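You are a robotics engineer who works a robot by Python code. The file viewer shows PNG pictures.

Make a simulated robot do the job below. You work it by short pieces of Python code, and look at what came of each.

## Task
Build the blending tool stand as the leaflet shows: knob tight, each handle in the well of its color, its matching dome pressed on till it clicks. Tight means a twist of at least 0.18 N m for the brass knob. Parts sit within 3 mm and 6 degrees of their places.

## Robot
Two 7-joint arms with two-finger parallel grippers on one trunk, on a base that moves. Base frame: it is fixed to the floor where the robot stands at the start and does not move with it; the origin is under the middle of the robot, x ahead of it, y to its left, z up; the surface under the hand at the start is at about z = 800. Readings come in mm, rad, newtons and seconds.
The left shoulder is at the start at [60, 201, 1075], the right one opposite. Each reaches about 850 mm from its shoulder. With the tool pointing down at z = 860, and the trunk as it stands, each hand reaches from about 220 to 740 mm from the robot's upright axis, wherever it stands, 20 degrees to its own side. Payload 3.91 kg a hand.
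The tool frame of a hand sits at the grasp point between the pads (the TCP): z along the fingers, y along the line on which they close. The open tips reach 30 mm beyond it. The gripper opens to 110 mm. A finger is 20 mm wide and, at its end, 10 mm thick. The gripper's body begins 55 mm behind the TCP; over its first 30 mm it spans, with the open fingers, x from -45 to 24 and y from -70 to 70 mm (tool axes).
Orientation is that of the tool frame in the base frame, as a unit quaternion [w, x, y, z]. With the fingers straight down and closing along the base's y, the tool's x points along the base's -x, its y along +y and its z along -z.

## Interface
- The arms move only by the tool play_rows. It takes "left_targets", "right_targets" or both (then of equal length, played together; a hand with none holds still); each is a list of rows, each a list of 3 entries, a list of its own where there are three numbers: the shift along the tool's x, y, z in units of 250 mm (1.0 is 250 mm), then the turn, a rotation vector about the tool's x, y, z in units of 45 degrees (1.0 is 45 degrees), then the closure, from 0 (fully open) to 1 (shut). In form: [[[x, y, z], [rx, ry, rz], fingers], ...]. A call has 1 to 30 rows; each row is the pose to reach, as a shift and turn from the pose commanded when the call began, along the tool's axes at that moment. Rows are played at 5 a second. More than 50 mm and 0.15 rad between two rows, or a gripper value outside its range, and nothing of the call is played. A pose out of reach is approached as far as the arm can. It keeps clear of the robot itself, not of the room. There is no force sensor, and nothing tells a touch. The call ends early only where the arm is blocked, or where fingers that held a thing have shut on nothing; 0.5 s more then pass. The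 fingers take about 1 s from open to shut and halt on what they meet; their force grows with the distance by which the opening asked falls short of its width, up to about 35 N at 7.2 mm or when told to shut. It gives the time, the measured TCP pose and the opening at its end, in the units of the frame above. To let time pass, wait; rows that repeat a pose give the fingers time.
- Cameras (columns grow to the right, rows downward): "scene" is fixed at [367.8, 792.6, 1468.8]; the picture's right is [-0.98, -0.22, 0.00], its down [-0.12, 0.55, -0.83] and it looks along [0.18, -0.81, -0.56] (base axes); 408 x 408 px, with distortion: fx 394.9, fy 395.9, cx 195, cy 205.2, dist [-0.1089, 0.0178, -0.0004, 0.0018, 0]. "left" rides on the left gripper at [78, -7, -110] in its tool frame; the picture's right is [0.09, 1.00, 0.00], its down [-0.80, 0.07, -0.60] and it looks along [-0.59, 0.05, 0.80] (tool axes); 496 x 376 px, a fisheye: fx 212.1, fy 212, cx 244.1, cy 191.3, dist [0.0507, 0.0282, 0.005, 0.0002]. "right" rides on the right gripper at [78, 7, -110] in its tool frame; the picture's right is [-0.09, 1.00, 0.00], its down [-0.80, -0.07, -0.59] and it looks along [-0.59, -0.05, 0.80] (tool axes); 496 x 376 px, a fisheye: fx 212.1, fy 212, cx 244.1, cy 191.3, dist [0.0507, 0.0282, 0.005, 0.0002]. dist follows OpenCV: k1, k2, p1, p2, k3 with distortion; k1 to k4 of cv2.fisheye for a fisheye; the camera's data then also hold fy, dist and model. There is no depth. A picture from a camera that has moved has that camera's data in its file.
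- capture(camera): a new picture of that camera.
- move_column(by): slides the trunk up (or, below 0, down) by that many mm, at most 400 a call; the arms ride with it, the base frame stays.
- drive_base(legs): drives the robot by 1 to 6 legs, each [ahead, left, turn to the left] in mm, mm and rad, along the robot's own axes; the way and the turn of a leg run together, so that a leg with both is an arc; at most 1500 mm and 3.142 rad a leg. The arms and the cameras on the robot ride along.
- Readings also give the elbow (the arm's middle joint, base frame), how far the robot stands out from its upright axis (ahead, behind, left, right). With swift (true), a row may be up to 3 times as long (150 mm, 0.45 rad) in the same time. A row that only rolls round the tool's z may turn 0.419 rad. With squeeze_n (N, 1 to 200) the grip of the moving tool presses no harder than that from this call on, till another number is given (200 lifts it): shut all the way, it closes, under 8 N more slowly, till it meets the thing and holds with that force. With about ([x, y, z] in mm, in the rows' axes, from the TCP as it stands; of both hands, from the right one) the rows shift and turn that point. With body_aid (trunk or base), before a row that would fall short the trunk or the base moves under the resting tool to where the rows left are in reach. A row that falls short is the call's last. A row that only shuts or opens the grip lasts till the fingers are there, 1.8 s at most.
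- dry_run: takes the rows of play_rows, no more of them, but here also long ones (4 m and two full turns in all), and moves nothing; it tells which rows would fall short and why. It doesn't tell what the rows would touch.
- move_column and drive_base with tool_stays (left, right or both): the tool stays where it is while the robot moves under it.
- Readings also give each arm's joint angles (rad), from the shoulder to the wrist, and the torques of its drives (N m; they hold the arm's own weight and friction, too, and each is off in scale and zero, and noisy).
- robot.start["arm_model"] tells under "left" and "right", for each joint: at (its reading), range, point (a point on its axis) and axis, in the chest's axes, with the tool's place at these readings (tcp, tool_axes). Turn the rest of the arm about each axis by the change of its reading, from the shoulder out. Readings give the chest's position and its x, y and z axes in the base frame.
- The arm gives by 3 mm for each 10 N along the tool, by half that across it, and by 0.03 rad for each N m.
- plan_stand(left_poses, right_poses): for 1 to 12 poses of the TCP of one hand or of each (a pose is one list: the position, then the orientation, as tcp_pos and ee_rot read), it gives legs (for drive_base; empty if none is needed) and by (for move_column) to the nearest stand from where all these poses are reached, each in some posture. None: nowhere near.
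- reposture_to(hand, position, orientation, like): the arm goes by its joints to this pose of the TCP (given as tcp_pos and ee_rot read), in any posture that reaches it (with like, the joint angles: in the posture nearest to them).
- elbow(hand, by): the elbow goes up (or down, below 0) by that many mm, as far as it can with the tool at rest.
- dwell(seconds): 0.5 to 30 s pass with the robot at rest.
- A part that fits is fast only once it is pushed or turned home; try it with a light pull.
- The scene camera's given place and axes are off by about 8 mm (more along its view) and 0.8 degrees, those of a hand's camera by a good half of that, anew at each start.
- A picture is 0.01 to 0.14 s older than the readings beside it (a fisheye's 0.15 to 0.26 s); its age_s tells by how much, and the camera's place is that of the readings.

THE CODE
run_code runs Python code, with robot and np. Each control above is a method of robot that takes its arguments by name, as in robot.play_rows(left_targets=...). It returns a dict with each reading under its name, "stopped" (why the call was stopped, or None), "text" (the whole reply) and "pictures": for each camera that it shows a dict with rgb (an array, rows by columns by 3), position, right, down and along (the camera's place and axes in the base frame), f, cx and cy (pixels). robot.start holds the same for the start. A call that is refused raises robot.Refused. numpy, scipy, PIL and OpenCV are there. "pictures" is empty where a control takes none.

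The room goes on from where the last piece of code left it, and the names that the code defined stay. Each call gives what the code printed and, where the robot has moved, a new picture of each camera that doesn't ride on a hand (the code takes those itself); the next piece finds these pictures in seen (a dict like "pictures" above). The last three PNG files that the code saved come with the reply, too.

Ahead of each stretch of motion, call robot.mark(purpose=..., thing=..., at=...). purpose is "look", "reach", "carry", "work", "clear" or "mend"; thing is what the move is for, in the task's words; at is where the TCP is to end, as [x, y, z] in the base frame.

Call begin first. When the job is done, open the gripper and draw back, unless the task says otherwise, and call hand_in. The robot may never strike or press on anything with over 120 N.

Request:
begin()

```text
The code runs in /workdir/runs/start0.
time: 0.0
left_tcp_pos: [360.4, 108.8, 1151.5]
left_ee_rot: [-0.001, 0.001, 1.0, 0.0]
left_gripper_width: 110.1
left_joint angles: [-0.548, 0.168, 0.002, 1.733, -0.3, 1.435, 0.62]
left_joint torques: [-2.97, -6.38, 2.16, -7.11, -0.07, -0.03, 0.01]
left_elbow: [108.7, 289.6, 1399.8]
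right_tcp_pos: [367.7, -252.9, 1105.4]
right_ee_rot: [0.0, 0.001, 1.0, -0.001]
right_gripper_width: 109.8
right_joint angles: [0.117, 0.035, 0.23, 1.859, -0.37, 1.306, 0.223]
right_joint torques: [-2.9, -5.61, 1.9, -6.57, -0.01, -0.04, -0.02]
right_elbow: [72.3, -317.7, 1391.5]
trunk travel left (down, up): [-519.0, 71.0]
robot x, y, heading: [-1.5, 1.0, 0.002]
stands out: [414.0, 287.0, 360.0, 386.0]
chest position: [1.9, -0.6, 1074.6]
chest axes: [[1.0, 0.0, -0.0012], [0.0, 1.0, 0.0003], [0.0012, -0.0003, 1.0]]
at 0 s; pictures: scene
```

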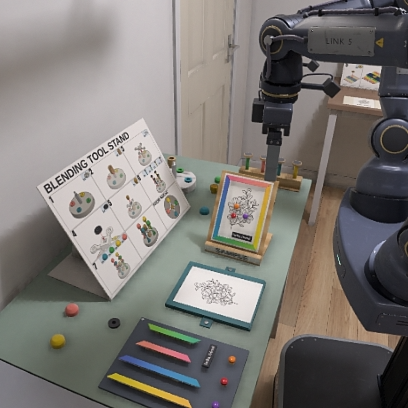

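```python
from PIL import Image
import cv2, json
print(robot.start.keys())
def save(p,name,scale=2):
    im=Image.fromarray(p['rgb']); im=im.resize((im.width*scale,im.height*scale),Image.LANCZOS); im.save(name)
P={}
for c in ['scene','left','right']:
    r=robot.capture(camera=c)
    p=r['pictures'][c]; P[c]=p
    print({k:v for k,v in p.items() if k!='rgb'})
    save(p,c+'.png',3 if c=='scene' else 2)
print(robot.start['arm_model'])
print(r['text'])
```

```text
dict_keys(['stopped', 'text', 'time', 'left_tcp_pos', 'left_ee_rot', 'left_gripper_width', 'left_joint angles', 'left_joint torques', 'left_elbow', 'right_tcp_pos', 'right_ee_rot', 'right_gripper_width', 'right_joint angles', 'right_joint torques', 'right_elbow', 'trunk travel left (down, up)', 'robot x, y, heading', 'stands out', 'chest position', 'chest axes', 'pictures', 'arm_model'])
{'position': array([ 367.8,  792.6, 1468.8]), 'right': array([-0.9755, -0.22  ,  0.    ]), 'down': array([-0.1241,  0.5502, -0.8258]), 'along': array([ 0.1817, -0.8056, -0.564 ]), 'f': 394.9, 'cx': 195.0, 'cy': 205.2, 'fy': 395.9, 'dist': array([-0.1089,  0.0178, -0.0004,  0.0018,  0.    ]), 'model': 'radial', 'age_s': 0.071}
{'position': array([ 284.9,  102. , 1261. ]), 'right': array([-0.0883,  0.9961, -0.    ]), 'down': array([0.8019, 0.0712, 0.5932]), 'along': array([ 0.5908,  0.0523, -0.8051]), 'f': 212.1, 'cx': 244.1, 'cy': 191.3, 'fy': 212.0, 'dist': array([0.0507, 0.0282, 0.005 , 0.0002]), 'model': 'fisheye', 'age_s': 0.174}
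{'position': array([ 288.8, -246.2, 1214.6]), 'right': array([9.01e-02, 9.96e-01, 7.00e-04]), 'down': array([ 0.8002, -0.0729,  0.5953]), 'along': array([ 0.5929, -0.0531, -0.8035]), 'f': 212.1, 'cx': 244.1, 'cy': 191.3, 'fy': 212.0, 'dist': array([0.0507, 0.0282, 0.005 , 0.0002]), 'model': 'fisheye', 'age_s': 0.196}
{'left': {'at': [-0.54751, 0.16808, 0.00087, 1.73364, -0.30002, 1.43414, 0.61889], 'range': [[-2.25147, 2.25147], [-1.46608, 2.05949], [-2.56563, 2.56563], [0.03491, 2.6529], [-2.86234, 2.86234], [-2.00713, 2.00713], [-3.00197, 3.00197]], 'point': [[58.9, 146.5, -150.9], [58.7, 201.7, 0.2], [73.1, 227.7, 97.2], [106.6, 288.4, 323.4], [187.2, 231.1, 309.9], [358.5, 109.1, 281.3], [358.6, 109.1, 211.3]], 'axis': [[-0.0011, 0.3432, 0.9393], [0.5209, 0.802, -0.2924], [-0.1417, -0.2565, -0.9561], [0.5217, 0.8015, -0.2924], [-0.8072, 0.5747, 0.135], [0.5801, 0.8146, 0.0006], [-0.0013, 0.0002, 1.0]], 'slides': [False, False, False, False, False, False, False], 'tcp': [358.7, 109.1, 76.3], 'tool_axes': [[-1.0, -0.0001, -0.0013], [-0.0001, 1.0, -0.0002], [0.0013, -0.0002, -1.0]]}, 'right': {'at': [0.11624, 0.03508, 0.22969, 1.85912, -0.36984, 1.30638, 0.22288], 'range': [[-2.25147, 2.25147], [-1.46608, 2.05949], [-2.56563, 2.56563], [0.03491, 2.6529], [-2.86234, 2.86234], [-2.00713, 2.00713], [-3.00197, 3.00197]], 'point': [[58.9, -145.9, -150.8], [58.7, -201.1, 0.4], [62.2, -236.2, 95.4], [70.1, -318.1, 317.2], [164.2, -297.0, 291.4], [364.2, -252.1, 236.4], [364.3, -252.1, 166.4]], 'axis': [[0.0011, 0.3426, -0.9395], [0.1156, 0.9331, 0.3404], [0.0337, -0.3462, 0.9376], [-0.1134, 0.9307, 0.3478], [0.9424, 0.2116, -0.259], [-0.2195, 0.9756, -0.0014], [0.0027, -0.0008, -1.0]], 'slides': [False, False, False, False, False, False, False], 'tcp': [364.7, -252.2, 31.4], 'tool_axes':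 [[-1.0, 0.0017, -0.0027], [0.0017, 1.0, -0.0008], [0.0027, -0.0008, -1.0]]}}
taken
at 0 s; pictures: scene.png, left.png, right.png
```

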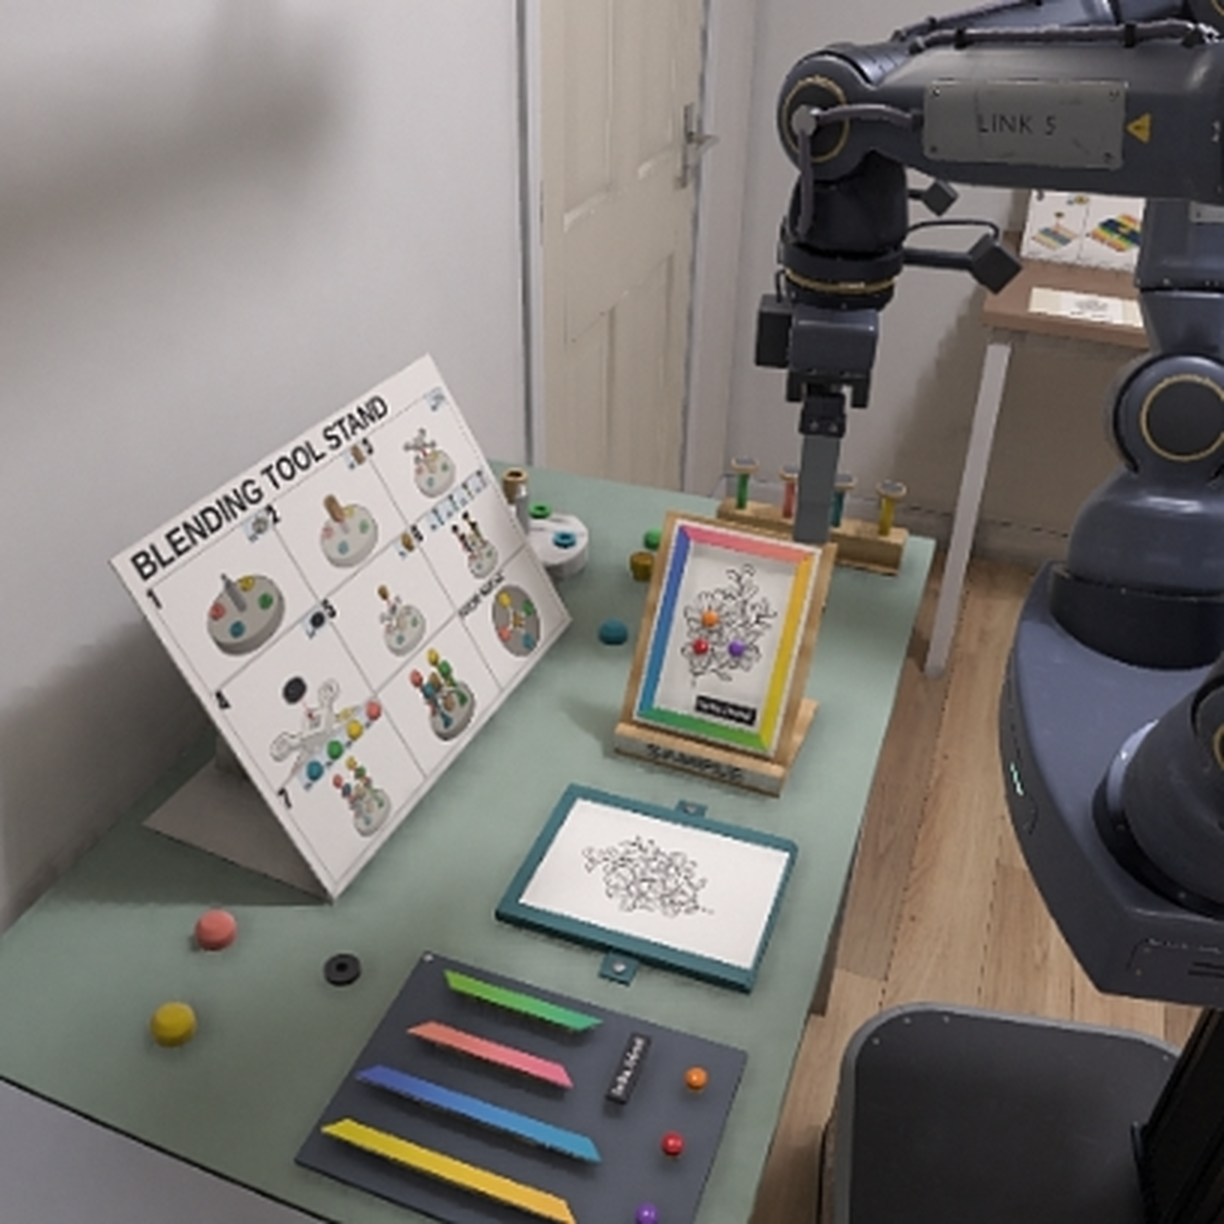

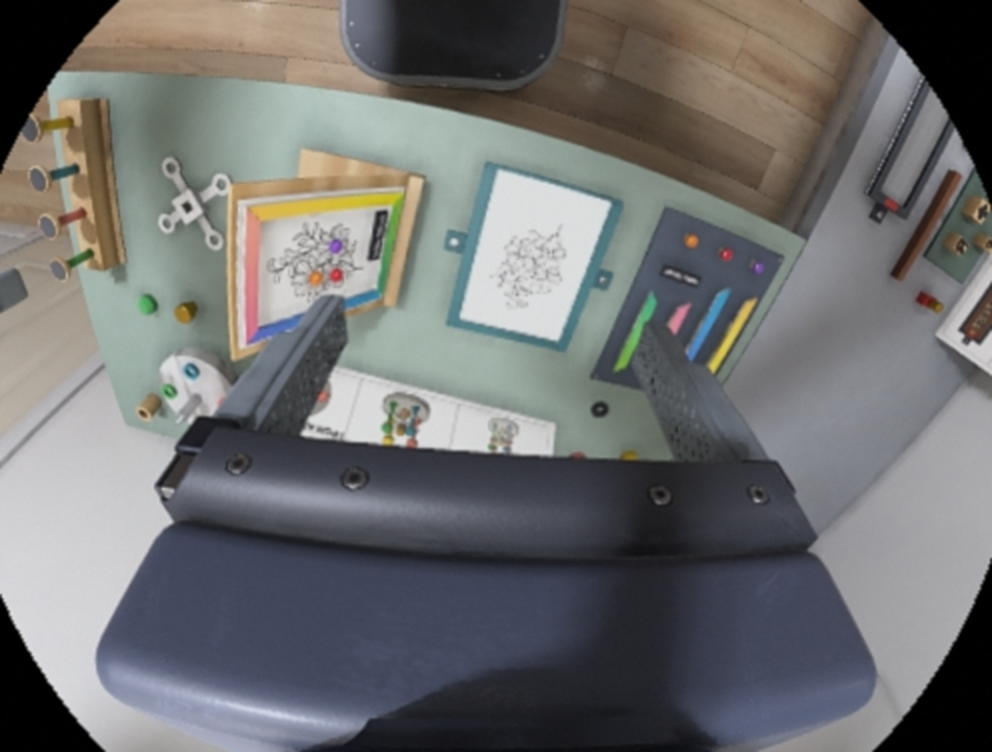

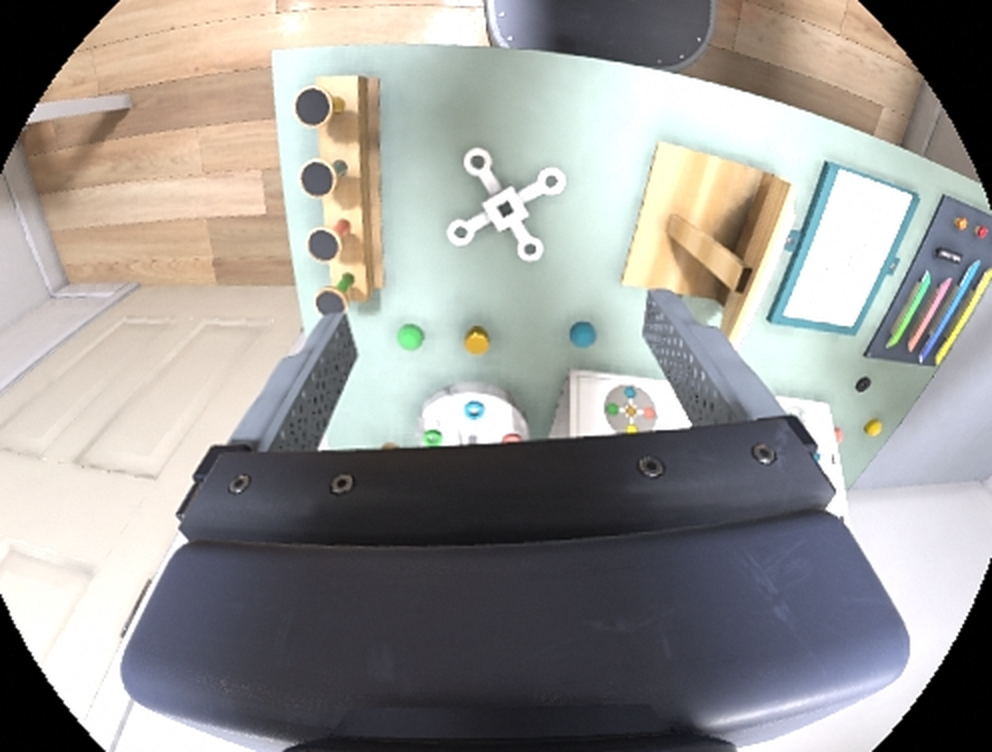

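```python
def ray(p,u,v):
    K=np.array([[p['f'],0,p['cx']],[0,p['fy'],p['cy']],[0,0,1.]])
    pt=np.array([[[u,v]]],float)
    if p['model']=='fisheye':
        x=(u-p['cx'])/p['f']; y=(v-p['cy'])/p['fy']; td=np.hypot(x,y); k=p['dist']; t=td
        for i in range(20):
            f=t*(1+k[0]*t**2+k[1]*t**4+k[2]*t**6+k[3]*t**8)-td
            df=1+3*k[0]*t**2+5*k[1]*t**4+7*k[2]*t**6+9*k[3]*t**8
            t-=f/df
        d=np.array([x/max(td,1e-9)*np.sin(t),y/max(td,1e-9)*np.sin(t),np.cos(t)])
    else:
        n=cv2.undistortPoints(pt,K,np.array(p['dist']))[0,0]; d=np.array([n[0],n[1],1]); d/=np.linalg.norm(d)
    w=d[0]*p['right']+d[1]*p['down']+d[2]*p['along']
    return np.array(p['position'],float), w/np.linalg.norm(w)
def onz(p,u,v,z):
    o,d=ray(p,u,v); return o+d*(z-o[2])/d[2]
def proj(p,X):
    X=np.asarray(X,float); sh=X.shape[:-1]; X=X.reshape(-1,3)-p['position']
    c=np.stack([X@p['right'],X@p['down'],X@p['along']],1)
    k=p['dist']
    if p['model']=='fisheye':
        r=np.hypot(c[:,0],c[:,1]); t=np.arctan2(r,c[:,2]); td=t*(1+k[0]*t**2+k[1]*t**4+k[2]*t**6+k[3]*t**8)
        x=c[:,0]/np.maximum(r,1e-9)*td; y=c[:,1]/np.maximum(r,1e-9)*td
    else:
        a=c[:,0]/c[:,2]; b=c[:,1]/c[:,2]; r2=a*a+b*b; f=1+k[0]*r2+k[1]*r2**2+k[4]*r2**3
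        x=a*f+2*k[2]*a*b+k[3]*(r2+2*a*a); y=b*f+k[2]*(r2+2*b*b)+2*k[3]*a*b
    return np.stack([x*p['f']+p['cx'],y*p['fy']+p['cy']],1).reshape(*sh,2)
def tri(obs):
    A=np.zeros((3,3)); b=np.zeros(3); rs=[]
    for p,u,v in obs:
        o,d=ray(p,u,v); M=np.eye(3)-np.outer(d,d); A+=M; b+=M@o; rs.append((o,M))
    X=np.linalg.solve(A,b)
    return X,[round(float(np.linalg.norm(M@(X-o))),1) for o,M in rs]
def crop(p,u0,v0,u1,v1,name,s=None,grid=True):
    im=Image.fromarray(p['rgb']).crop((u0,v0,u1,v1))
    if s is None: s=max(1,int(1000/max(u1-u0,v1-v0)))
    im=im.resize((im.width*s,im.height*s),Image.BICUBIC)
    if grid:
        from PIL import ImageDraw
        d=ImageDraw.Draw(im); st=10 if (u1-u0)<160 else 20
        for u in range((u0//st+1)*st,u1,st):
            x=(u-u0+0.5)*s; d.line([x,0,x,8],fill=(255,0,0)); d.text((x-8,9),str(u),fill=(255,0,0))
        for v in range((v0//st+1)*st,v1,st):
            y=(v-v0+0.5)*s; d.line([0,y,8,y],fill=(255,0,0)); d.text((10,y-5),str(v),fill=(255,0,0))
    im.save(name)
# average several scene pictures
def avg(cam,n=6):
    ps=[robot.capture(camera=cam)['pictures'][cam] for i in range(n)]
    p=dict(ps[-1]); p['rgb']=np.mean([q['rgb'].astype(float) for q in ps],0).round().astype(np.uint8); 
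    return p
S0=avg('scene',4);L0=avg('left',3);R0=avg('right',3)
print(np.abs(S0['rgb'].astype(int)-P['scene']['rgb']).mean())
src=np.float32([[110/3,562/3],[428/3,353/3],[571/3,622/3],[333/3,897/3]])
H=cv2.getPerspectiveTransform(src,np.float32([[0,0],[1300,0],[1300,1000],[0,1000]]))
Image.fromarray(cv2.warpPerspective(S0['rgb'],H,(1300,1000),flags=cv2.INTER_CUBIC)).save('a.png')
crop(S0,150,135,320,230,'b.png')
crop(R0,130,20,330,230,'c.png')
```

```text
0.6474292739971805
at 0 s; pictures: a.png, b.png, c.png
```

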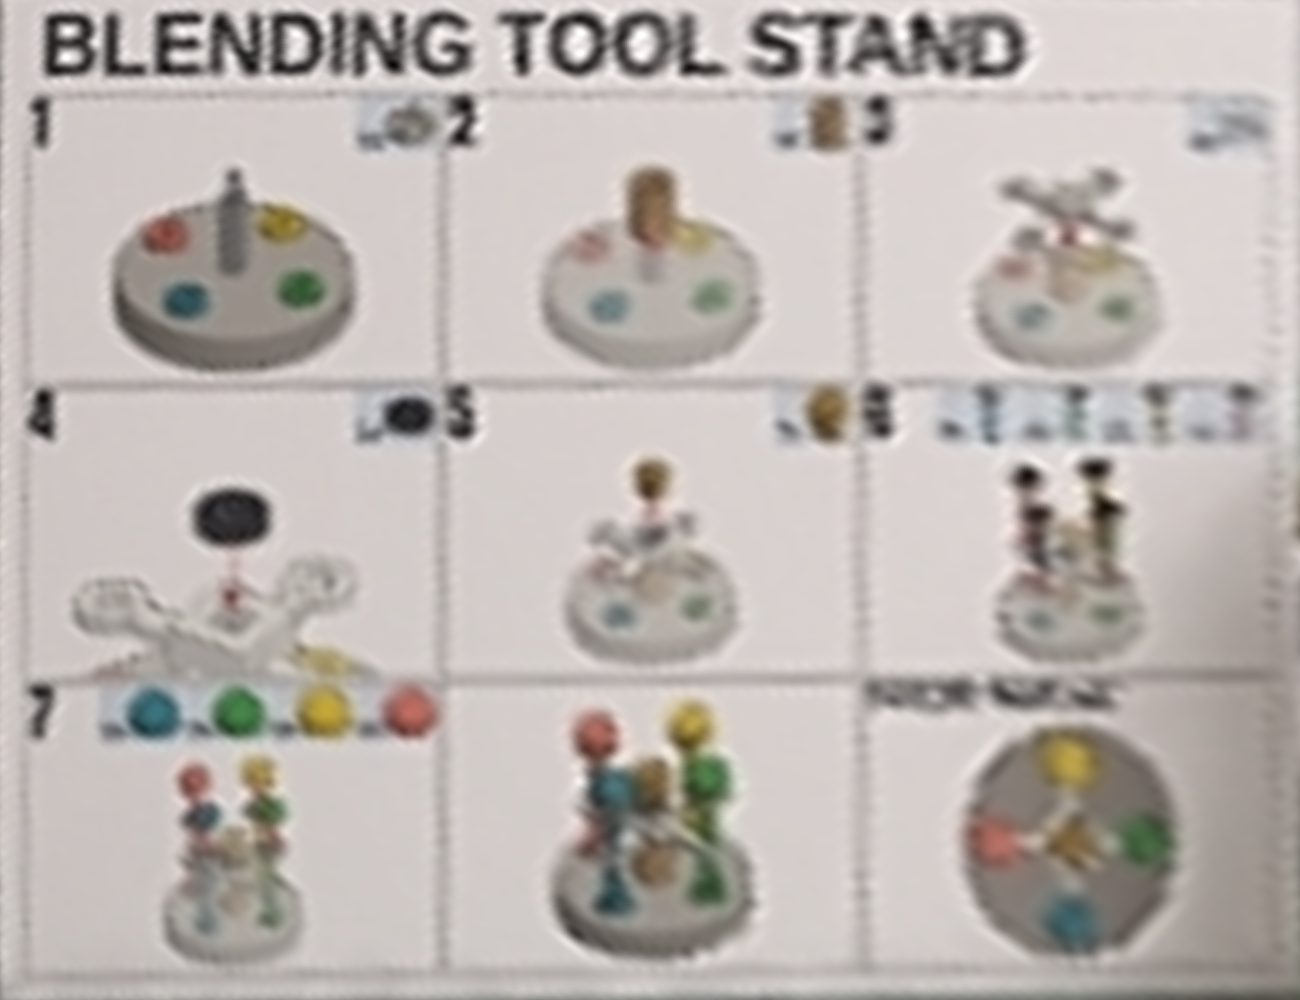

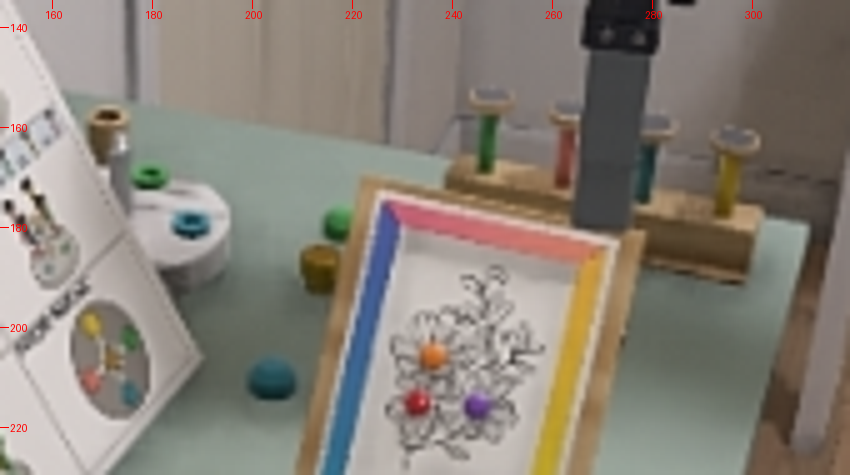

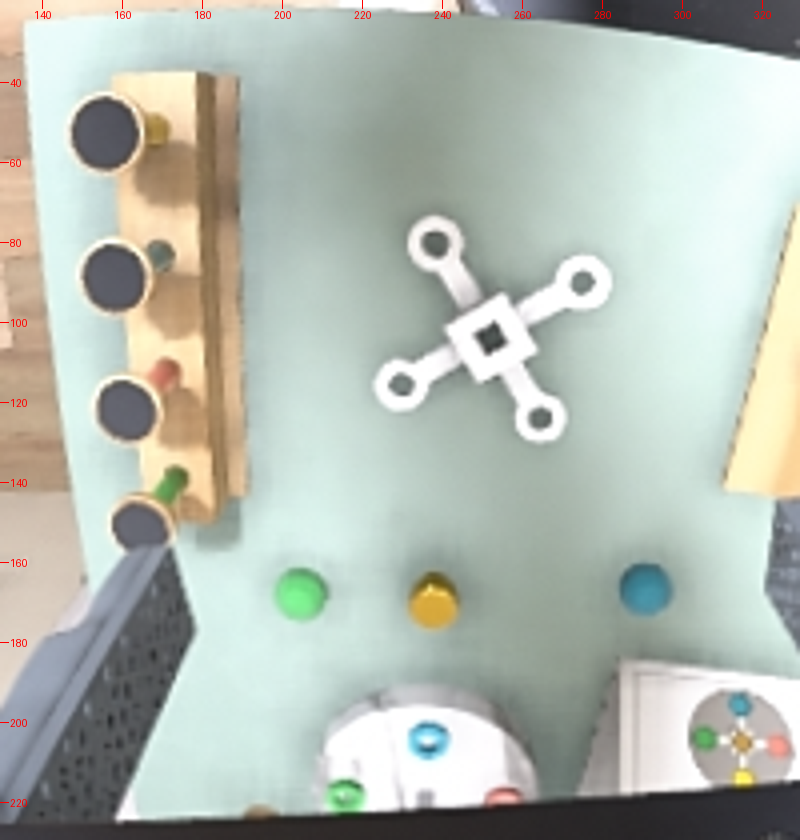

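```python
crop(L0,0,30,150,230,'a.png',6)
crop(S0,30,290,150,360,'b.png')
crop(R0,400,160,460,240,'c.png')
```

```text
at 0 s; pictures: a.png, b.png, c.png
```

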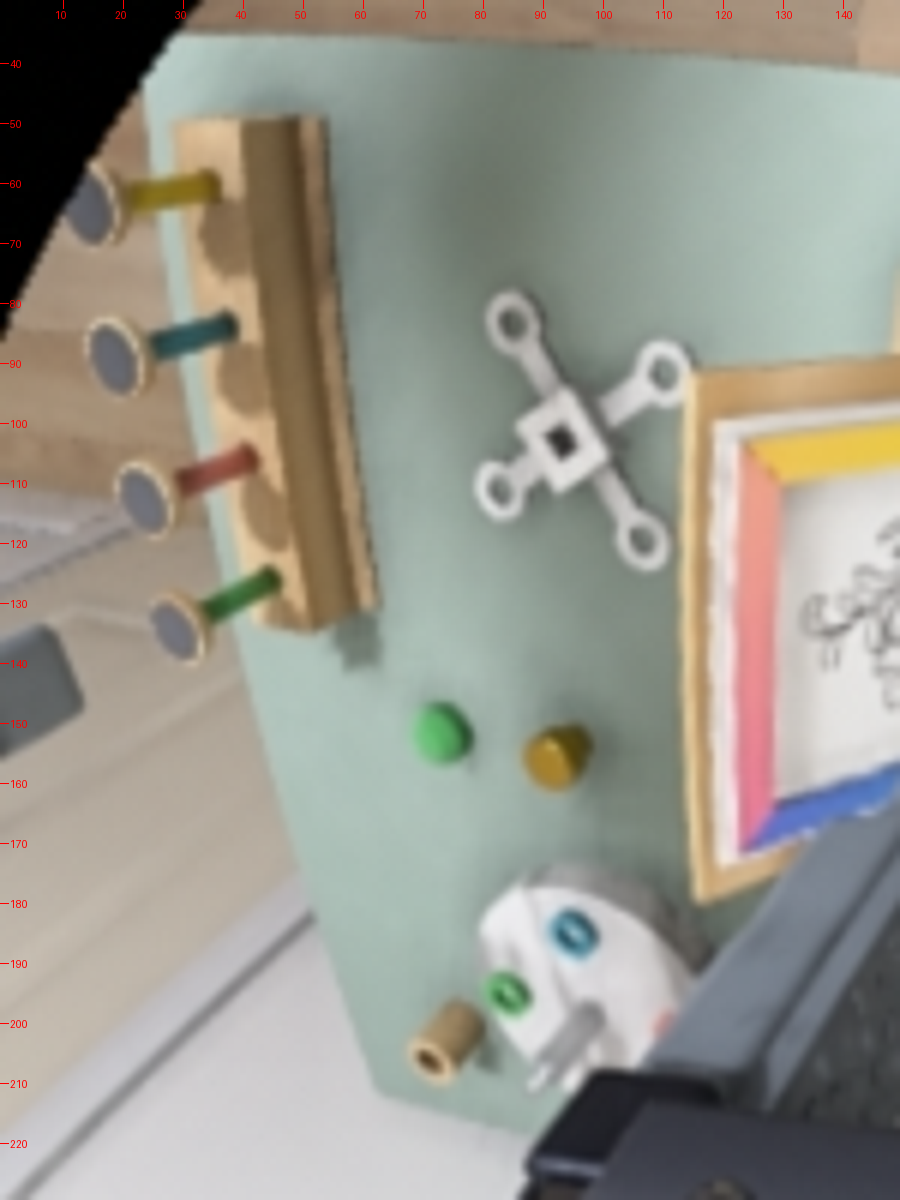

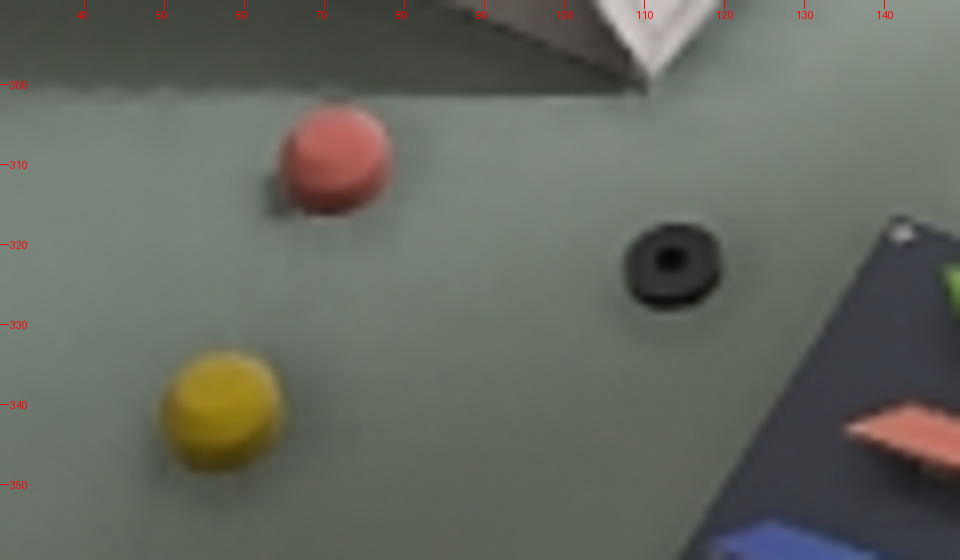

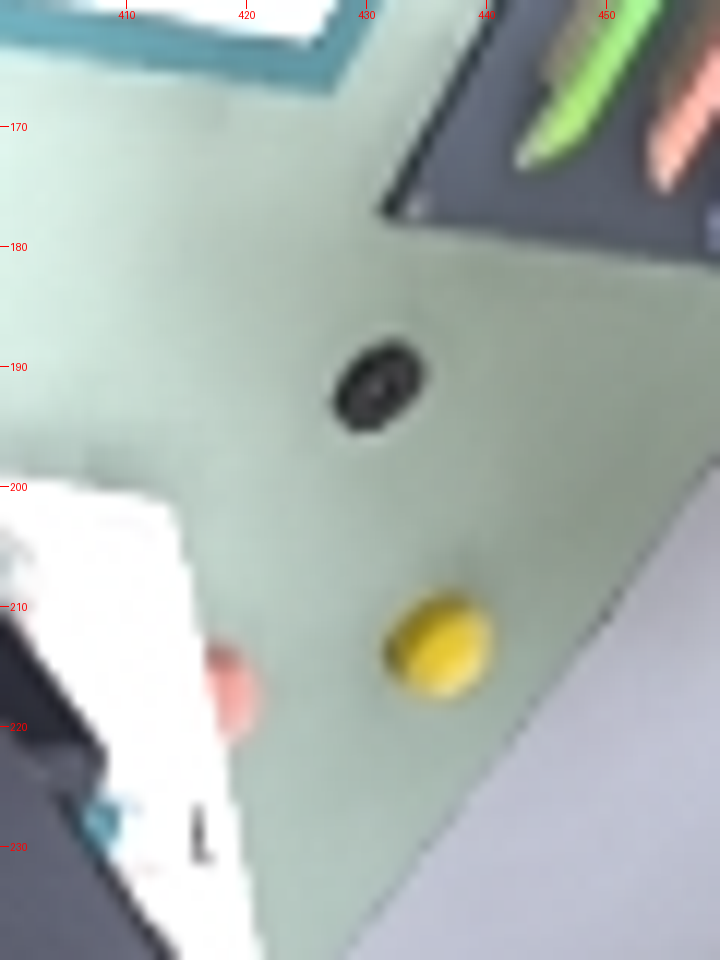

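```python
def l(x,y): return (L0,x/6-.5,30+y/6-.5)
def rr(x,y): return (R0,130+x/4-.5,20+y/4-.5)
def s(x,y): return (S0,150+x/5-.5,135+y/5-.5)
def s3(x,y): return (S0,x/3-.5,y/3-.5)
def l2(x,y): return (L0,x/2-.5,y/2-.5)
def r2(x,y): return (R0,x/2-.5,y/2-.5)
T={
'hub':[l(561,440),rr(491,338)],
'ring1':[l(512,322),rr(435,243)],
'ring2':[l(663,372),rr(582,282)],
'ring3':[l(643,539),rr(540,418)],
'ring4':[l(500,490),rr(401,385)],
'green':[l(442,733),rr(301,594),s(340,224)],
'knobtop':[l(553,763),rr(433,603),s(322,257)],
'teal':[rr(645,588),s(272,378)],
'wellblue':[l(574,933),rr(428,740),s(191,220)],
'wellgreen':[l(507,993),rr(345,796),s(151,174)],
'sleevetop':[l(432,1061),s(109,117)],
'studtop':[l(535,1085),s(118,140)],
'hy':[l(92,203),rr(105,132),s(735,138)],
'hb':[l(116,356),rr(115,277),s(653,123)],
'hr':[l(145,500),rr(126,410),s(571,111)],
'hg':[l(178,627),rr(141,523),s(492,97)],
'washer':[(S0,30+672/8-.5,290+262/8-.5),(R0,400+378/12-.5,160+386/12-.5),l2(600,409)],
'yellow':[(S0,30+222/8-.5,290+410/8-.5),(R0,400+438/12-.5,160+645/12-.5)],
'red':[(S0,30+335/8-.5,290+158/8-.5),(R0,400+205/12-.5,160+690/12-.5)],
'tablecorner':[s(808,225),rr(25,20),],
'leafBR':[s3(571,622),r2(570,370)],
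'leafBL':[s3(333,897),l2(555,423),r2(828,402)],
'easelTL':[s3(672,512),l2(232,360)],
'easelTR':[s3(836,545),l2(230,184)],
}
for k,o in T.items():
    X,e=tri(o); print(k,X.round(1),e)
for n,(x,y) in dict(TL=(110,562),TR=(428,353)).items():
    o,d=ray(*s3(x,y))
    for z in [950,1000,1050]: print(n,(o+d*(z-o[2])/d[2]).round())
```

```text
hub [ 385.5 -239.2  817. ] [2.7, 2.7]
ring1 [ 340.3 -261.   806. ] [2.6, 2.6]
ring2 [ 363.6 -194.5  806.4] [2.6, 2.6]
ring3 [ 430.8 -217.6  805.3] [2.5, 2.5]
ring4 [ 407.8 -284.7  804.9] [2.6, 2.6]
green [ 540.3 -369.9  778. ] [11.5, 8.8, 10.2]
knobtop [ 540.8 -287.9  800.5] [9.2, 7.9, 7.9]
teal [ 550.  -159.   785.3] [6.1, 6.1]
wellblue [ 632.5 -301.3  809. ] [9.7, 6.7, 6.9]
wellgreen [ 677.  -362.8  806.5] [10.7, 6.0, 6.5]
sleevetop [ 746.1 -472.7  788.7] [5.7, 5.7]
studtop [ 701.  -340.4  843.1] [5.1, 5.1]
hy [ 278.8 -381.3  872.9] [9.0, 11.3, 17.3]
hb [ 333.9 -393.4  869.9] [10.2, 10.0, 15.1]
hr [ 390.7 -406.7  865.4] [11.4, 9.1, 12.8]
hg [ 446.  -416.4  863.8] [11.5, 8.8, 11.3]
washer [654.6 300.  797.3] [2.3, 4.7, 4.2]
yellow [748.  377.5 802. ] [0.7, 0.7]
red [757.5 293.2 799.4] [2.3, 2.3]
tablecorner [ 216.5 -442.9  777.4] [16.3, 16.3]
leafBR [ 599.3 -172.5  782.6] [3.1, 3.1]
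leafBL [684.7 239.5 798.3] [3.5, 5.5, 6.6]
easelTL [ 498.3 -121.3  956.3] [3.5, 3.5]
easelTR [345.7 -92.9 953.1] [5.4, 5.4]
TL [949.  60. 950.]
TL [ 893.  131. 1000.]
TL [ 837.  201. 1050.]
TR [ 835. -438.  950.]
TR [ 790. -320. 1000.]
TR [ 745. -201. 1050.]
at 0 s; pictures: none, as the robot has not moved
```

```python
from scipy.spatial.transform import Rotation as Ro
def q2R(q): return Ro.from_quat([q[1],q[2],q[3],q[0]]).as_matrix()
def R2q(R):
    q=Ro.from_matrix(R).as_quat(); return [float(q[3]),float(q[0]),float(q[1]),float(q[2])]
RD=np.diag([-1.,1,-1])
def Rt(yaw,lean=0):  # deg; lean>0: fingers point forward
    return Ro.from_euler('z',yaw,degrees=True).as_matrix()@Ro.from_euler('y',-lean,degrees=True).as_matrix()@RD
def pose(p,yaw,lean=0): return [float(a) for a in p]+R2q(Rt(yaw,lean))
print('leg',onz(*s3(822,1012),0))
print('other leg',onz(*s3(935,675),0), onz(*r2(130,103),0))
for y in [0,50,100,150]:
    for n,px in dict(front=(1000,770),bottom=(1100,990),top=(1050,570),col=(1145,1170),col2=(1224,1020)).items():
        o,d=ray(*s3(*px)); print(n,(o+d*(y-o[1])/d[1]).round(),end=' ')
    print()
for z in [200,300,400]:
    print(z,onz(*l2(455,87),z).round(),onz(*r2(660,68),z).round(),onz(*s3(840,1100),z).round(),onz(*s3(930,1005),z).round(),onz(*l2(341,10),z).round(),onz(*r2(487,10),z).round(),onz(*l2(567,10),z).round(),onz(*r2(717,10),z).round())
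print('table edge',[onz(*l2(*a),800).round() for a in [(52,73),(300,83),(600,140),(805,238),(128,425)]], onz(*r2(273,50),800).round())
print('gray',[onz(*l2(*a),800).round() for a in [(808,225),(880,50)]])
for nm,kw in dict(w=dict(left_poses=[pose([655,300,831],0)]),
   r=dict(right_poses=[pose([720,-445,860],-12),pose([680,-300,960],-12),pose([280,-380,890],-12)]),
   lr=dict(left_poses=[pose([680,-300,930],-45)]*3,right_poses=[pose([720,-445,860],-12),pose([680,-300,960],-12),pose([280,-380,890],-12)]),
   ll=dict(left_poses=[pose([680,-300,930],-45),pose([750,377,835],0)])).items():
    try: print(nm,robot.plan_stand(**kw)['text'])
    except Exception as e: print(nm,e)
crop(L0,100,130,400,250,'a.png',4)
crop(R0,100,130,400,250,'b.png',4)
```

```text
leg [ 268.44618425 -364.26904723    0.        ]
other leg [   91.5577082  -1257.09903906     0.        ] [   47.42947911 -1301.82940702     0.        ]
front [192.   0. 813.] bottom [ 47.   0. 561.] top [ 194.    0. 1009.] col [-75.   0. 280.] col2 [-75.   0. 544.] 
front [203.  50. 854.] bottom [ 67.  50. 618.] top [ 205.   50. 1038.] col [-47.  50. 355.] col2 [-47.  50. 602.] 
front [215. 100. 895.] bottom [ 87. 100. 675.] top [ 216.  100. 1067.] col [-19. 100. 430.] col2 [-19. 100. 660.] 
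front [226. 150. 937.] bottom [108. 150. 732.] top [ 227.  150. 1096.] col [  9. 150. 505.] col2 [  9. 150. 719.] 
200 [244.  21. 200.] [214. 137. 200.] [252. -81. 200.] [ 144. -246.  200.] [  75. -244.  200.] [  83. -231.  200.] [ 46. 250. 200.] [ 79. 269. 200.]
300 [248.  29. 300.] [222.  99. 300.] [261. -12. 300.] [ 162. -164.  300.] [  94. -212.  300.] [ 103. -233.  300.] [ 69. 236. 300.] [100. 218. 300.]
400 [252.  36. 400.] [229.  61. 400.] [270.  57. 400.] [179. -82. 400.] [ 114. -179.  400.] [ 124. -234.  400.] [ 91. 222. 400.] [120. 167. 400.]
table edge [array([ 213., -424.,  800.]), array([264., -92., 800.]), array([303., 218., 800.]), array([361., 508., 800.]), array([ 777., -524.,  800.])] [ 205. -434.  800.]
gray [array([344., 505., 800.]), array([123., 526., 800.])]
w legs: [[75.0, 75.0, 0.0]]
by: 0.0
r legs: [[75.0, 0.0, 0.0], [0.0, 0.0, 0.524]]
by: 0.0
lr legs: [[375.0, -750.0, 0.0], [0.0, 0.0, 1.047]]
by: 0.0
ll legs: [[225.0, 0.0, 0.0], [0.0, 0.0, -1.047]]
by: -300.0
at 0 s; pictures: scene, a.png, b.png
```

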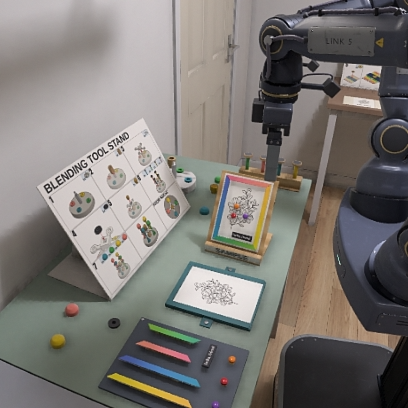

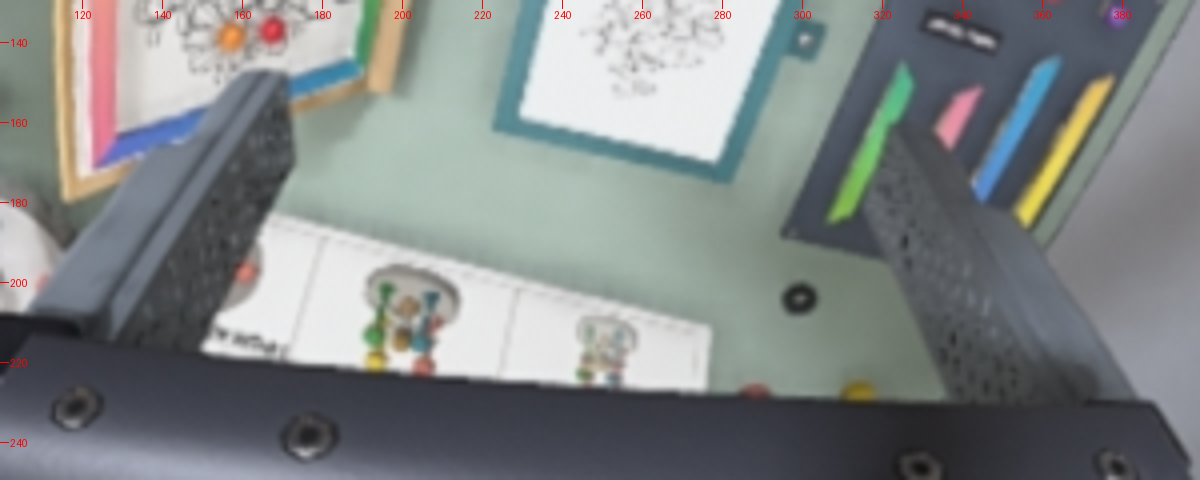

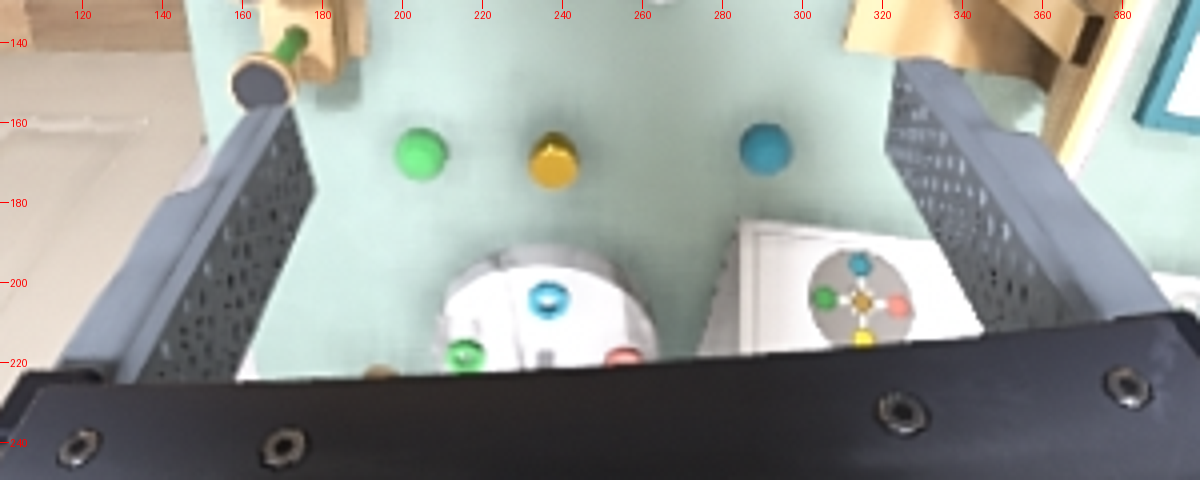

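```python
from PIL import ImageDraw
def ortho(p,x0,x1,y0,y1,z,name=None,s=2,step=50,marks=None):
    # image: up = +x, left = +y
    xs=x1-(np.arange(int((x1-x0)*s))+.5)/s; ys=y1-(np.arange(int((y1-y0)*s))+.5)/s
    X,Y=np.meshgrid(xs,ys,indexing='ij'); uv=proj(p,np.stack([X,Y,np.full_like(X,z)],-1)).astype(np.float32)
    a=cv2.remap(p['rgb'],uv[...,0],uv[...,1],cv2.INTER_CUBIC)
    im=Image.fromarray(a); d=ImageDraw.Draw(im)
    for x in range(int(np.ceil(x0/step)*step),int(x1)+1,step):
        d.text((2,(x1-x)*s-5),str(x),fill=(255,0,0))
        for y in range(int(np.ceil(y0/step)*step),int(y1)+1,step):
            cx,cy=(y1-y)*s,(x1-x)*s; d.line([cx-3,cy,cx+3,cy],fill=(255,0,0)); d.line([cx,cy-3,cx,cy+3],fill=(255,0,0))
    for y in range(int(np.ceil(y0/step)*step),int(y1)+1,step): d.text(((y1-y)*s-10,2),str(y),fill=(255,0,0))
    if name: im.save(name)
    return a
ortho(L0,150,850,-600,600,800,'a.png',1.1)
ortho(R0,150,850,-600,600,800,'b.png',1.1)
ortho(S0,150,950,-600,600,800,'c.png',1.1)
for nm,p,pos,q in [('L',L0,robot.start['left_tcp_pos'],robot.start['left_ee_rot']),('R',R0,robot.start['right_tcp_pos'],robot.start['right_ee_rot'])]:
    R=q2R(q)
    print(nm,R.T@(p['position']-pos),R.T@p['right'],R.T@p['down'],R.T@p['along'])
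    for pt in [(10,-55,30),(-10,-55,30),(10,-65,30),(10,55,30),(-10,55,30),(10,65,30)]:
        print(nm,pt,proj(p,np.array(pos)+R@np.array(pt)).round(1))
```

```text
L [  75.70509759   -6.9512051  -109.3487949 ] [9.02918428e-02 9.95921408e-01 1.78591843e-04] [-0.800568    0.07280247 -0.59480247] [-0.59230323  0.0534831   0.8039169 ]
L (10, -55, 30) [170.8 145.3]
L (-10, -55, 30) [173.1 168.6]
L (10, -65, 30) [158.1 144.7]
L (10, 55, 30) [317.7 157.3]
L (-10, 55, 30) [311.  179.2]
L (10, 65, 30) [329.5 158.8]
R [  78.91302377    6.32377395 -109.21302377] [-0.08810783  0.99617482 -0.00269217] [-0.80034539 -0.07248991 -0.59515461] [-0.59300341 -0.05030699  0.80360341]
R (10, -55, 30) [171.6 160.9]
R (-10, -55, 30) [178.1 182.4]
R (10, -65, 30) [159.8 162.3]
R (10, 55, 30) [317.2 149.2]
R (-10, 55, 30) [314.8 172.1]
R (10, 65, 30) [329.8 148.6]
at 0 s; pictures: a.png, b.png, c.png
```

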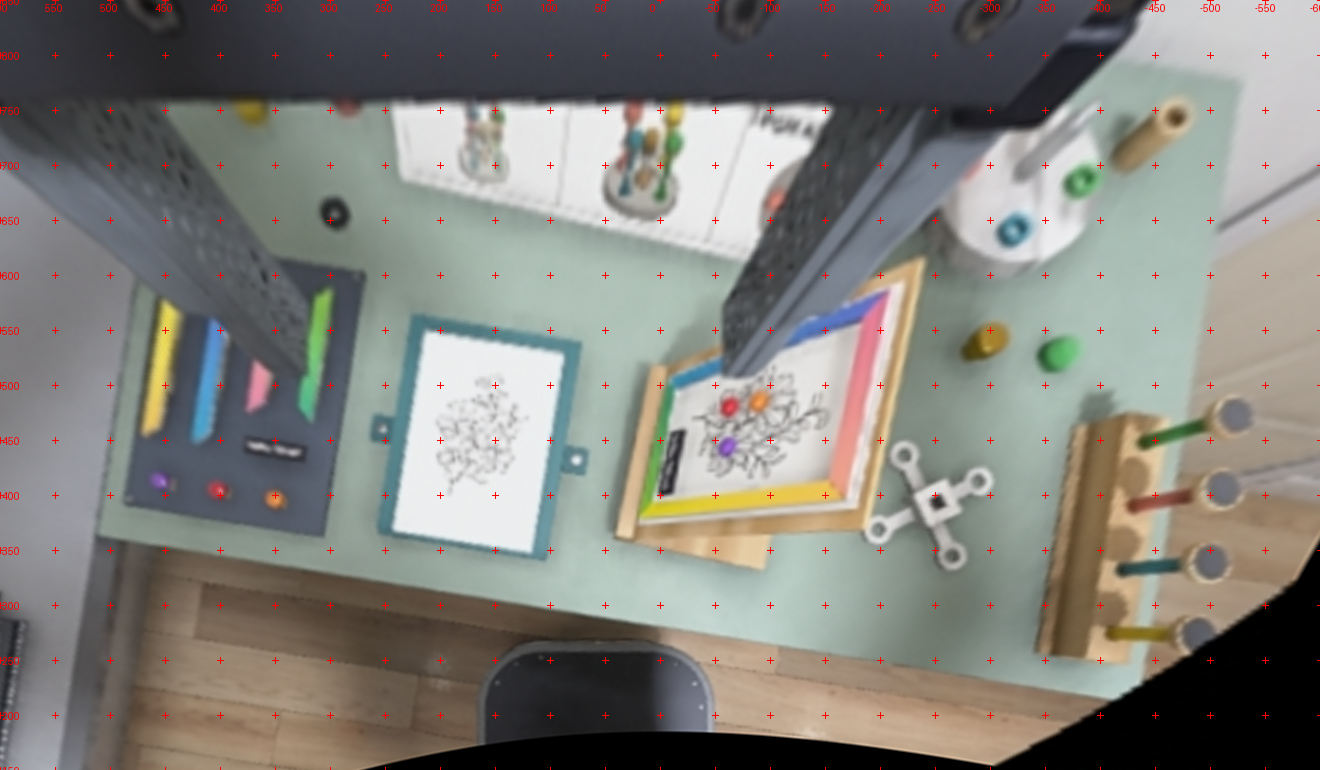

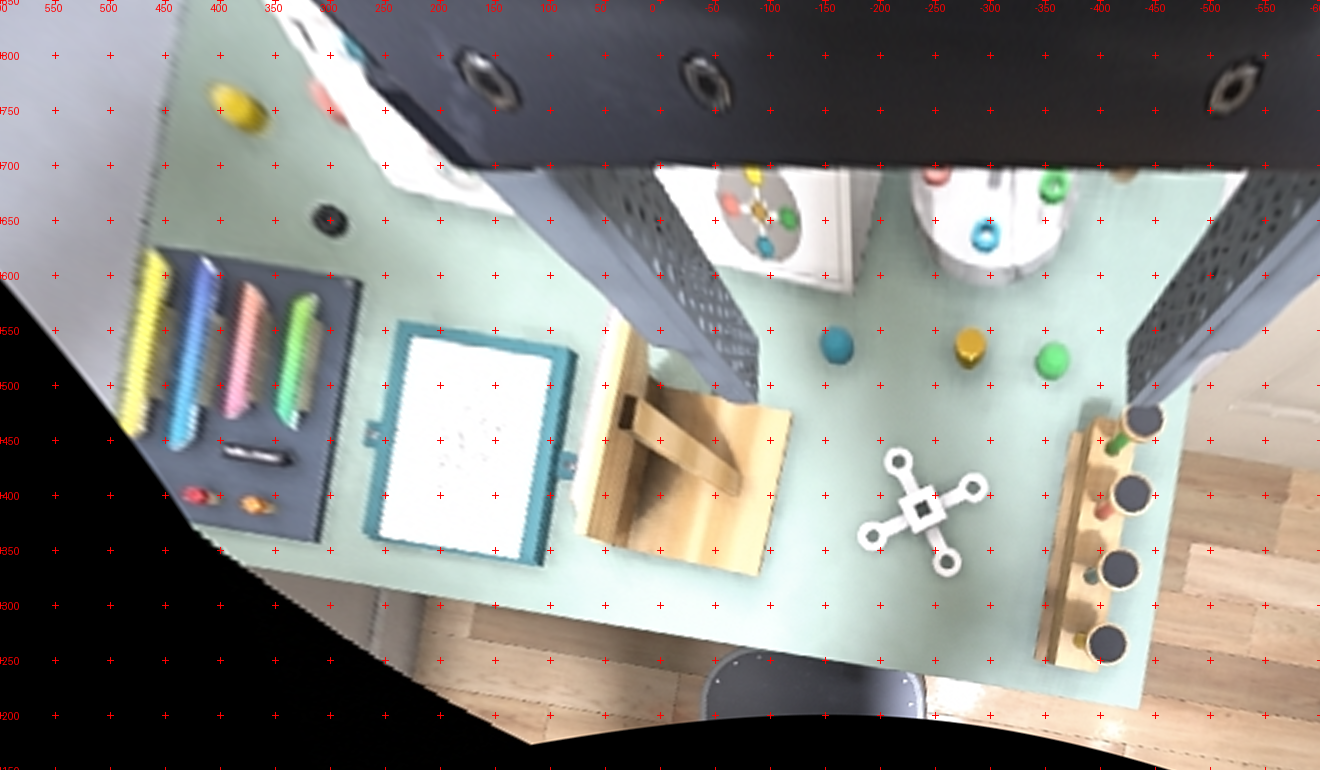

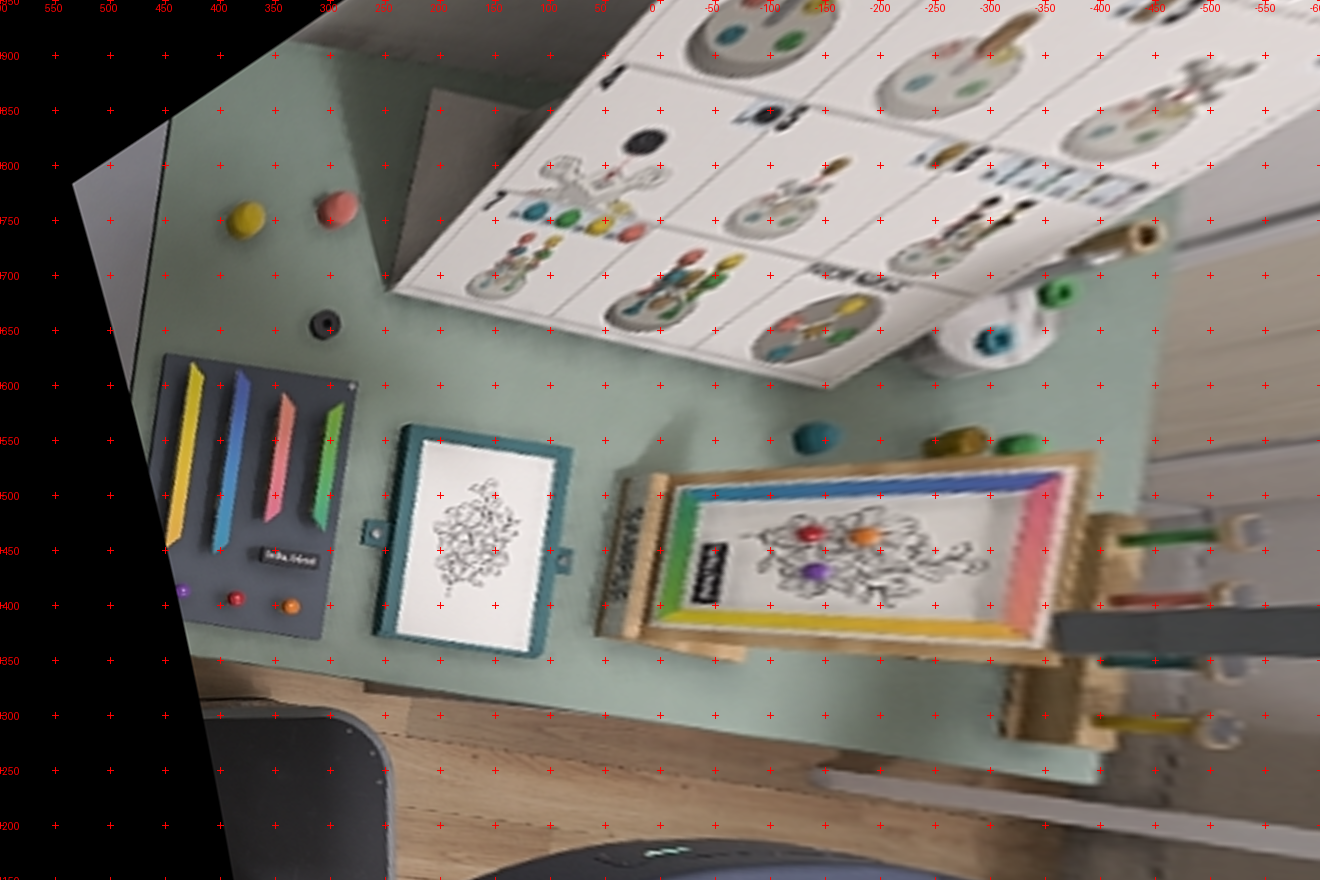

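```python
from scipy.optimize import least_squares
AM=robot.start['arm_model']
def fk(h,q,full=False):
    m=AM[h]; R=np.eye(3); t=np.zeros(3); pts=[];axs=[]
    for i in range(7):
        p=np.array(m['point'][i]); a=np.array(m['axis'][i]); a=a/np.linalg.norm(a)
        pts.append(R@p+t); axs.append(R@a)
        Ri=cv2.Rodrigues(a*(q[i]-m['at'][i]))[0]
        t=R@(p-Ri@p)+t; R=R@Ri
    pos=R@np.array(m['tcp'])+t; Rr=R@np.array(m['tool_axes']).T
    return (pos,Rr,pts,axs) if full else (pos,Rr)
for e in [0.035,0.1,0.2,0.3,0.4,0.5,0.6,0.8,1.0,2.4,2.65]:
    q=list(AM['right']['at']); q[3]=e; _,_,pts,_=fk('right',q,True); print(e,np.linalg.norm(pts[5]-pts[1]).round(1),end='; ')
print()
def ik(h,stand,dz,p,R,q0=None):
    Rb=Ro.from_euler('z',stand[2]).as_matrix(); c=np.array([stand[0]+2,stand[1],1074.6+dz])
    pl=Rb.T@(np.array(p)-c); Rl=Rb.T@R; m=AM[h]; q0=np.array(m['at'] if q0 is None else q0); rg=np.array(m['range'])
    def f(q):
        a,b=fk(h,q); return np.r_[a-pl,200*Ro.from_matrix(b@Rl.T).as_rotvec(),0.3*(q-q0)]
    s=least_squares(f,q0,bounds=(rg[:,0]+.02,rg[:,1]-.02)); return s.x,np.linalg.norm(s.fun[:6])
tg=[('right','sleeve',[703,-421,860],0),('right','base',[677,-303,960],-9),('right','yel',[727,-311,1000],-9),('right','red',[685,-253,1000],80),('right','rack0',[268,-388,900],-60),('right','rack0',[268,-388,960],80),('right','cross',[386,-240,840],25),
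('left','washer',[653,300,831],0),('left','base',[677,-303,930],-9),('left','ydome',[748,377,835],0),('left','rdome',[755,293,835],-90),('left','yel',[727,-311,960],-9),('left','red',[685,-253,960],80)]
for stand,dz in [((110,-80,-0.3),50),((110,-80,-0.38),50),((100,-60,-0.45),50)]:
    print(stand,dz)
    for h,n,p,y in tg:
        q,e=ik(h,stand,dz,p,Rt(y)); print('  ',h,n,q.round(2),round(e,1))
print(proj(S0,[[60,-201,1075],[60,201,1075],[59,-146,924],[59,146,924]])*3)
crop(S0,260,150,408,408,'a.png',5)
crop(S0,230,0,408,200,'b.png',5)
```

```text
0.035 649.9; 0.1 649.2; 0.2 646.7; 0.3 642.7; 0.4 637.0; 0.5 629.8; 0.6 621.0; 0.8 598.8; 1.0 570.6; 2.4 236.8; 2.65 160.2; 
(110, -80, -0.3) 50
   right sleeve [ 0.    1.36  0.14  0.69 -0.54  1.16 -0.04] 0.0
   right base [-0.22  1.12  0.15  1.   -0.51  1.18  0.38] 0.0
   right yel [-0.25  1.27  0.15  0.57 -0.48  1.44  0.26] 0.0
   right red [-0.23  1.15  0.37  0.92 -0.67  1.33 -1.04] 0.0
   right rack0 [ 0.24  0.44 -0.04  2.56 -1.43  0.32  1.88] 0.0
   right rack0 [ 0.4   0.15  0.24  2.55 -0.81  0.54 -1.14] 0.0
   right cross [-0.62  1.   -0.28  2.21 -0.62  0.13  0.33] 0.0
   left washer [ 0.72  0.81 -0.06  1.48 -0.35  0.63 -0.2 ] 0.0
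   left base [-0.42  1.32 -0.04  0.79 -0.31  1.2   0.69] 0.0
   left ydome [ 0.79  1.07 -0.02  0.81 -0.27  1.02 -0.39] 0.0
   left rdome [ 0.77  1.03  0.21  1.01 -0.56  0.96 -1.66] 0.0
   left yel [-0.38  1.52 -0.02  0.25 -0.31  1.51  0.57] 0.0
   left red [-0.5   1.18 -0.32  0.96 -0.03  1.14  2.06] 0.0
(110, -80, -0.38) 50
   right sleeve [-0.09  1.47  0.15  0.52 -0.53  1.24 -0.08] 0.0
   right base [-0.29  1.21  0.16  0.89 -0.51  1.23  0.35] 0.0
   right yel [-0.34  1.41  0.15  0.34 -0.47  1.54  0.2 ] 0.0
   right red [-0.33  1.23  0.36  0.79 -0.66  1.37 -1.09] 0.0
   right rack0 [-0.41  0.58 -0.63  2.51 -0.16  0.1   0.69] 0.0
   right rack0 [ 0.37  0.22  0.34  2.5  -0.84  0.58 -1.07] 0.0
   right cross [-0.61  1.01 -0.19  2.16 -0.75  0.21  0.42] 0.0
   left washer [ 0.83  0.77 -0.06  1.52 -0.32  0.61 -0.25] 0.0
   left base [-0.36  1.24 -0.06  0.91 -0.3   1.13  0.71] 0.0
   left ydome [ 0.9   1.03 -0.02  0.86 -0.24  0.99 -0.42] 0.0
   left rdome [ 0.87  0.98  0.21  1.06 -0.54  0.92 -1.68] 0.0
   left yel [-0.32  1.37 -0.04  0.52 -0.3   1.38  0.61] 0.0
   left red [-0.46  1.11 -0.37  1.07 -0.01  1.08  2.05] 0.0
(100, -60, -0.45) 50
   right sleeve [-0.17  1.7   0.07  0.05 -0.41  1.43 -0.23] 5.0
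   right base [-0.34  1.32  0.17  0.69 -0.5   1.32  0.27] 0.0
   right yel [-0.4   1.56 -0.    0.05 -0.32  1.62  0.1 ] 11.4
   right red [-0.4   1.34  0.32  0.58 -0.62  1.45 -1.2 ] 0.0
   right rack0 [-0.36  0.59 -0.54  2.4  -0.3   0.19  0.79] 0.0
   right rack0 [ 0.39  0.31  0.4   2.4  -0.85  0.64 -1.12] 0.0
   right cross [-0.42  1.01  0.01  2.08 -1.02  0.38  0.55] 0.0
   left washer [ 0.88  0.75 -0.07  1.54 -0.3   0.59 -0.24] 0.0
   left base [-0.31  1.24 -0.07  0.87 -0.3   1.15  0.71] 0.0
   left ydome [ 0.95  1.   -0.03  0.91 -0.22  0.96 -0.41] 0.0
   left rdome [ 0.93  0.95  0.21  1.09 -0.53  0.9  -1.66] 0.0
   left yel [-0.26  1.38 -0.04  0.45 -0.3   1.41  0.61] 0.0
   left red [-0.4   1.11 -0.38  1.04 -0.01  1.1   2.07] 0.0
[[1201.67220713  397.30371302]
 [1344.98359585  682.38984705]
 [1167.90566187  583.05184677]
 [1242.52645991  812.08424527]]
at 0 s; pictures: a.png, b.png
```

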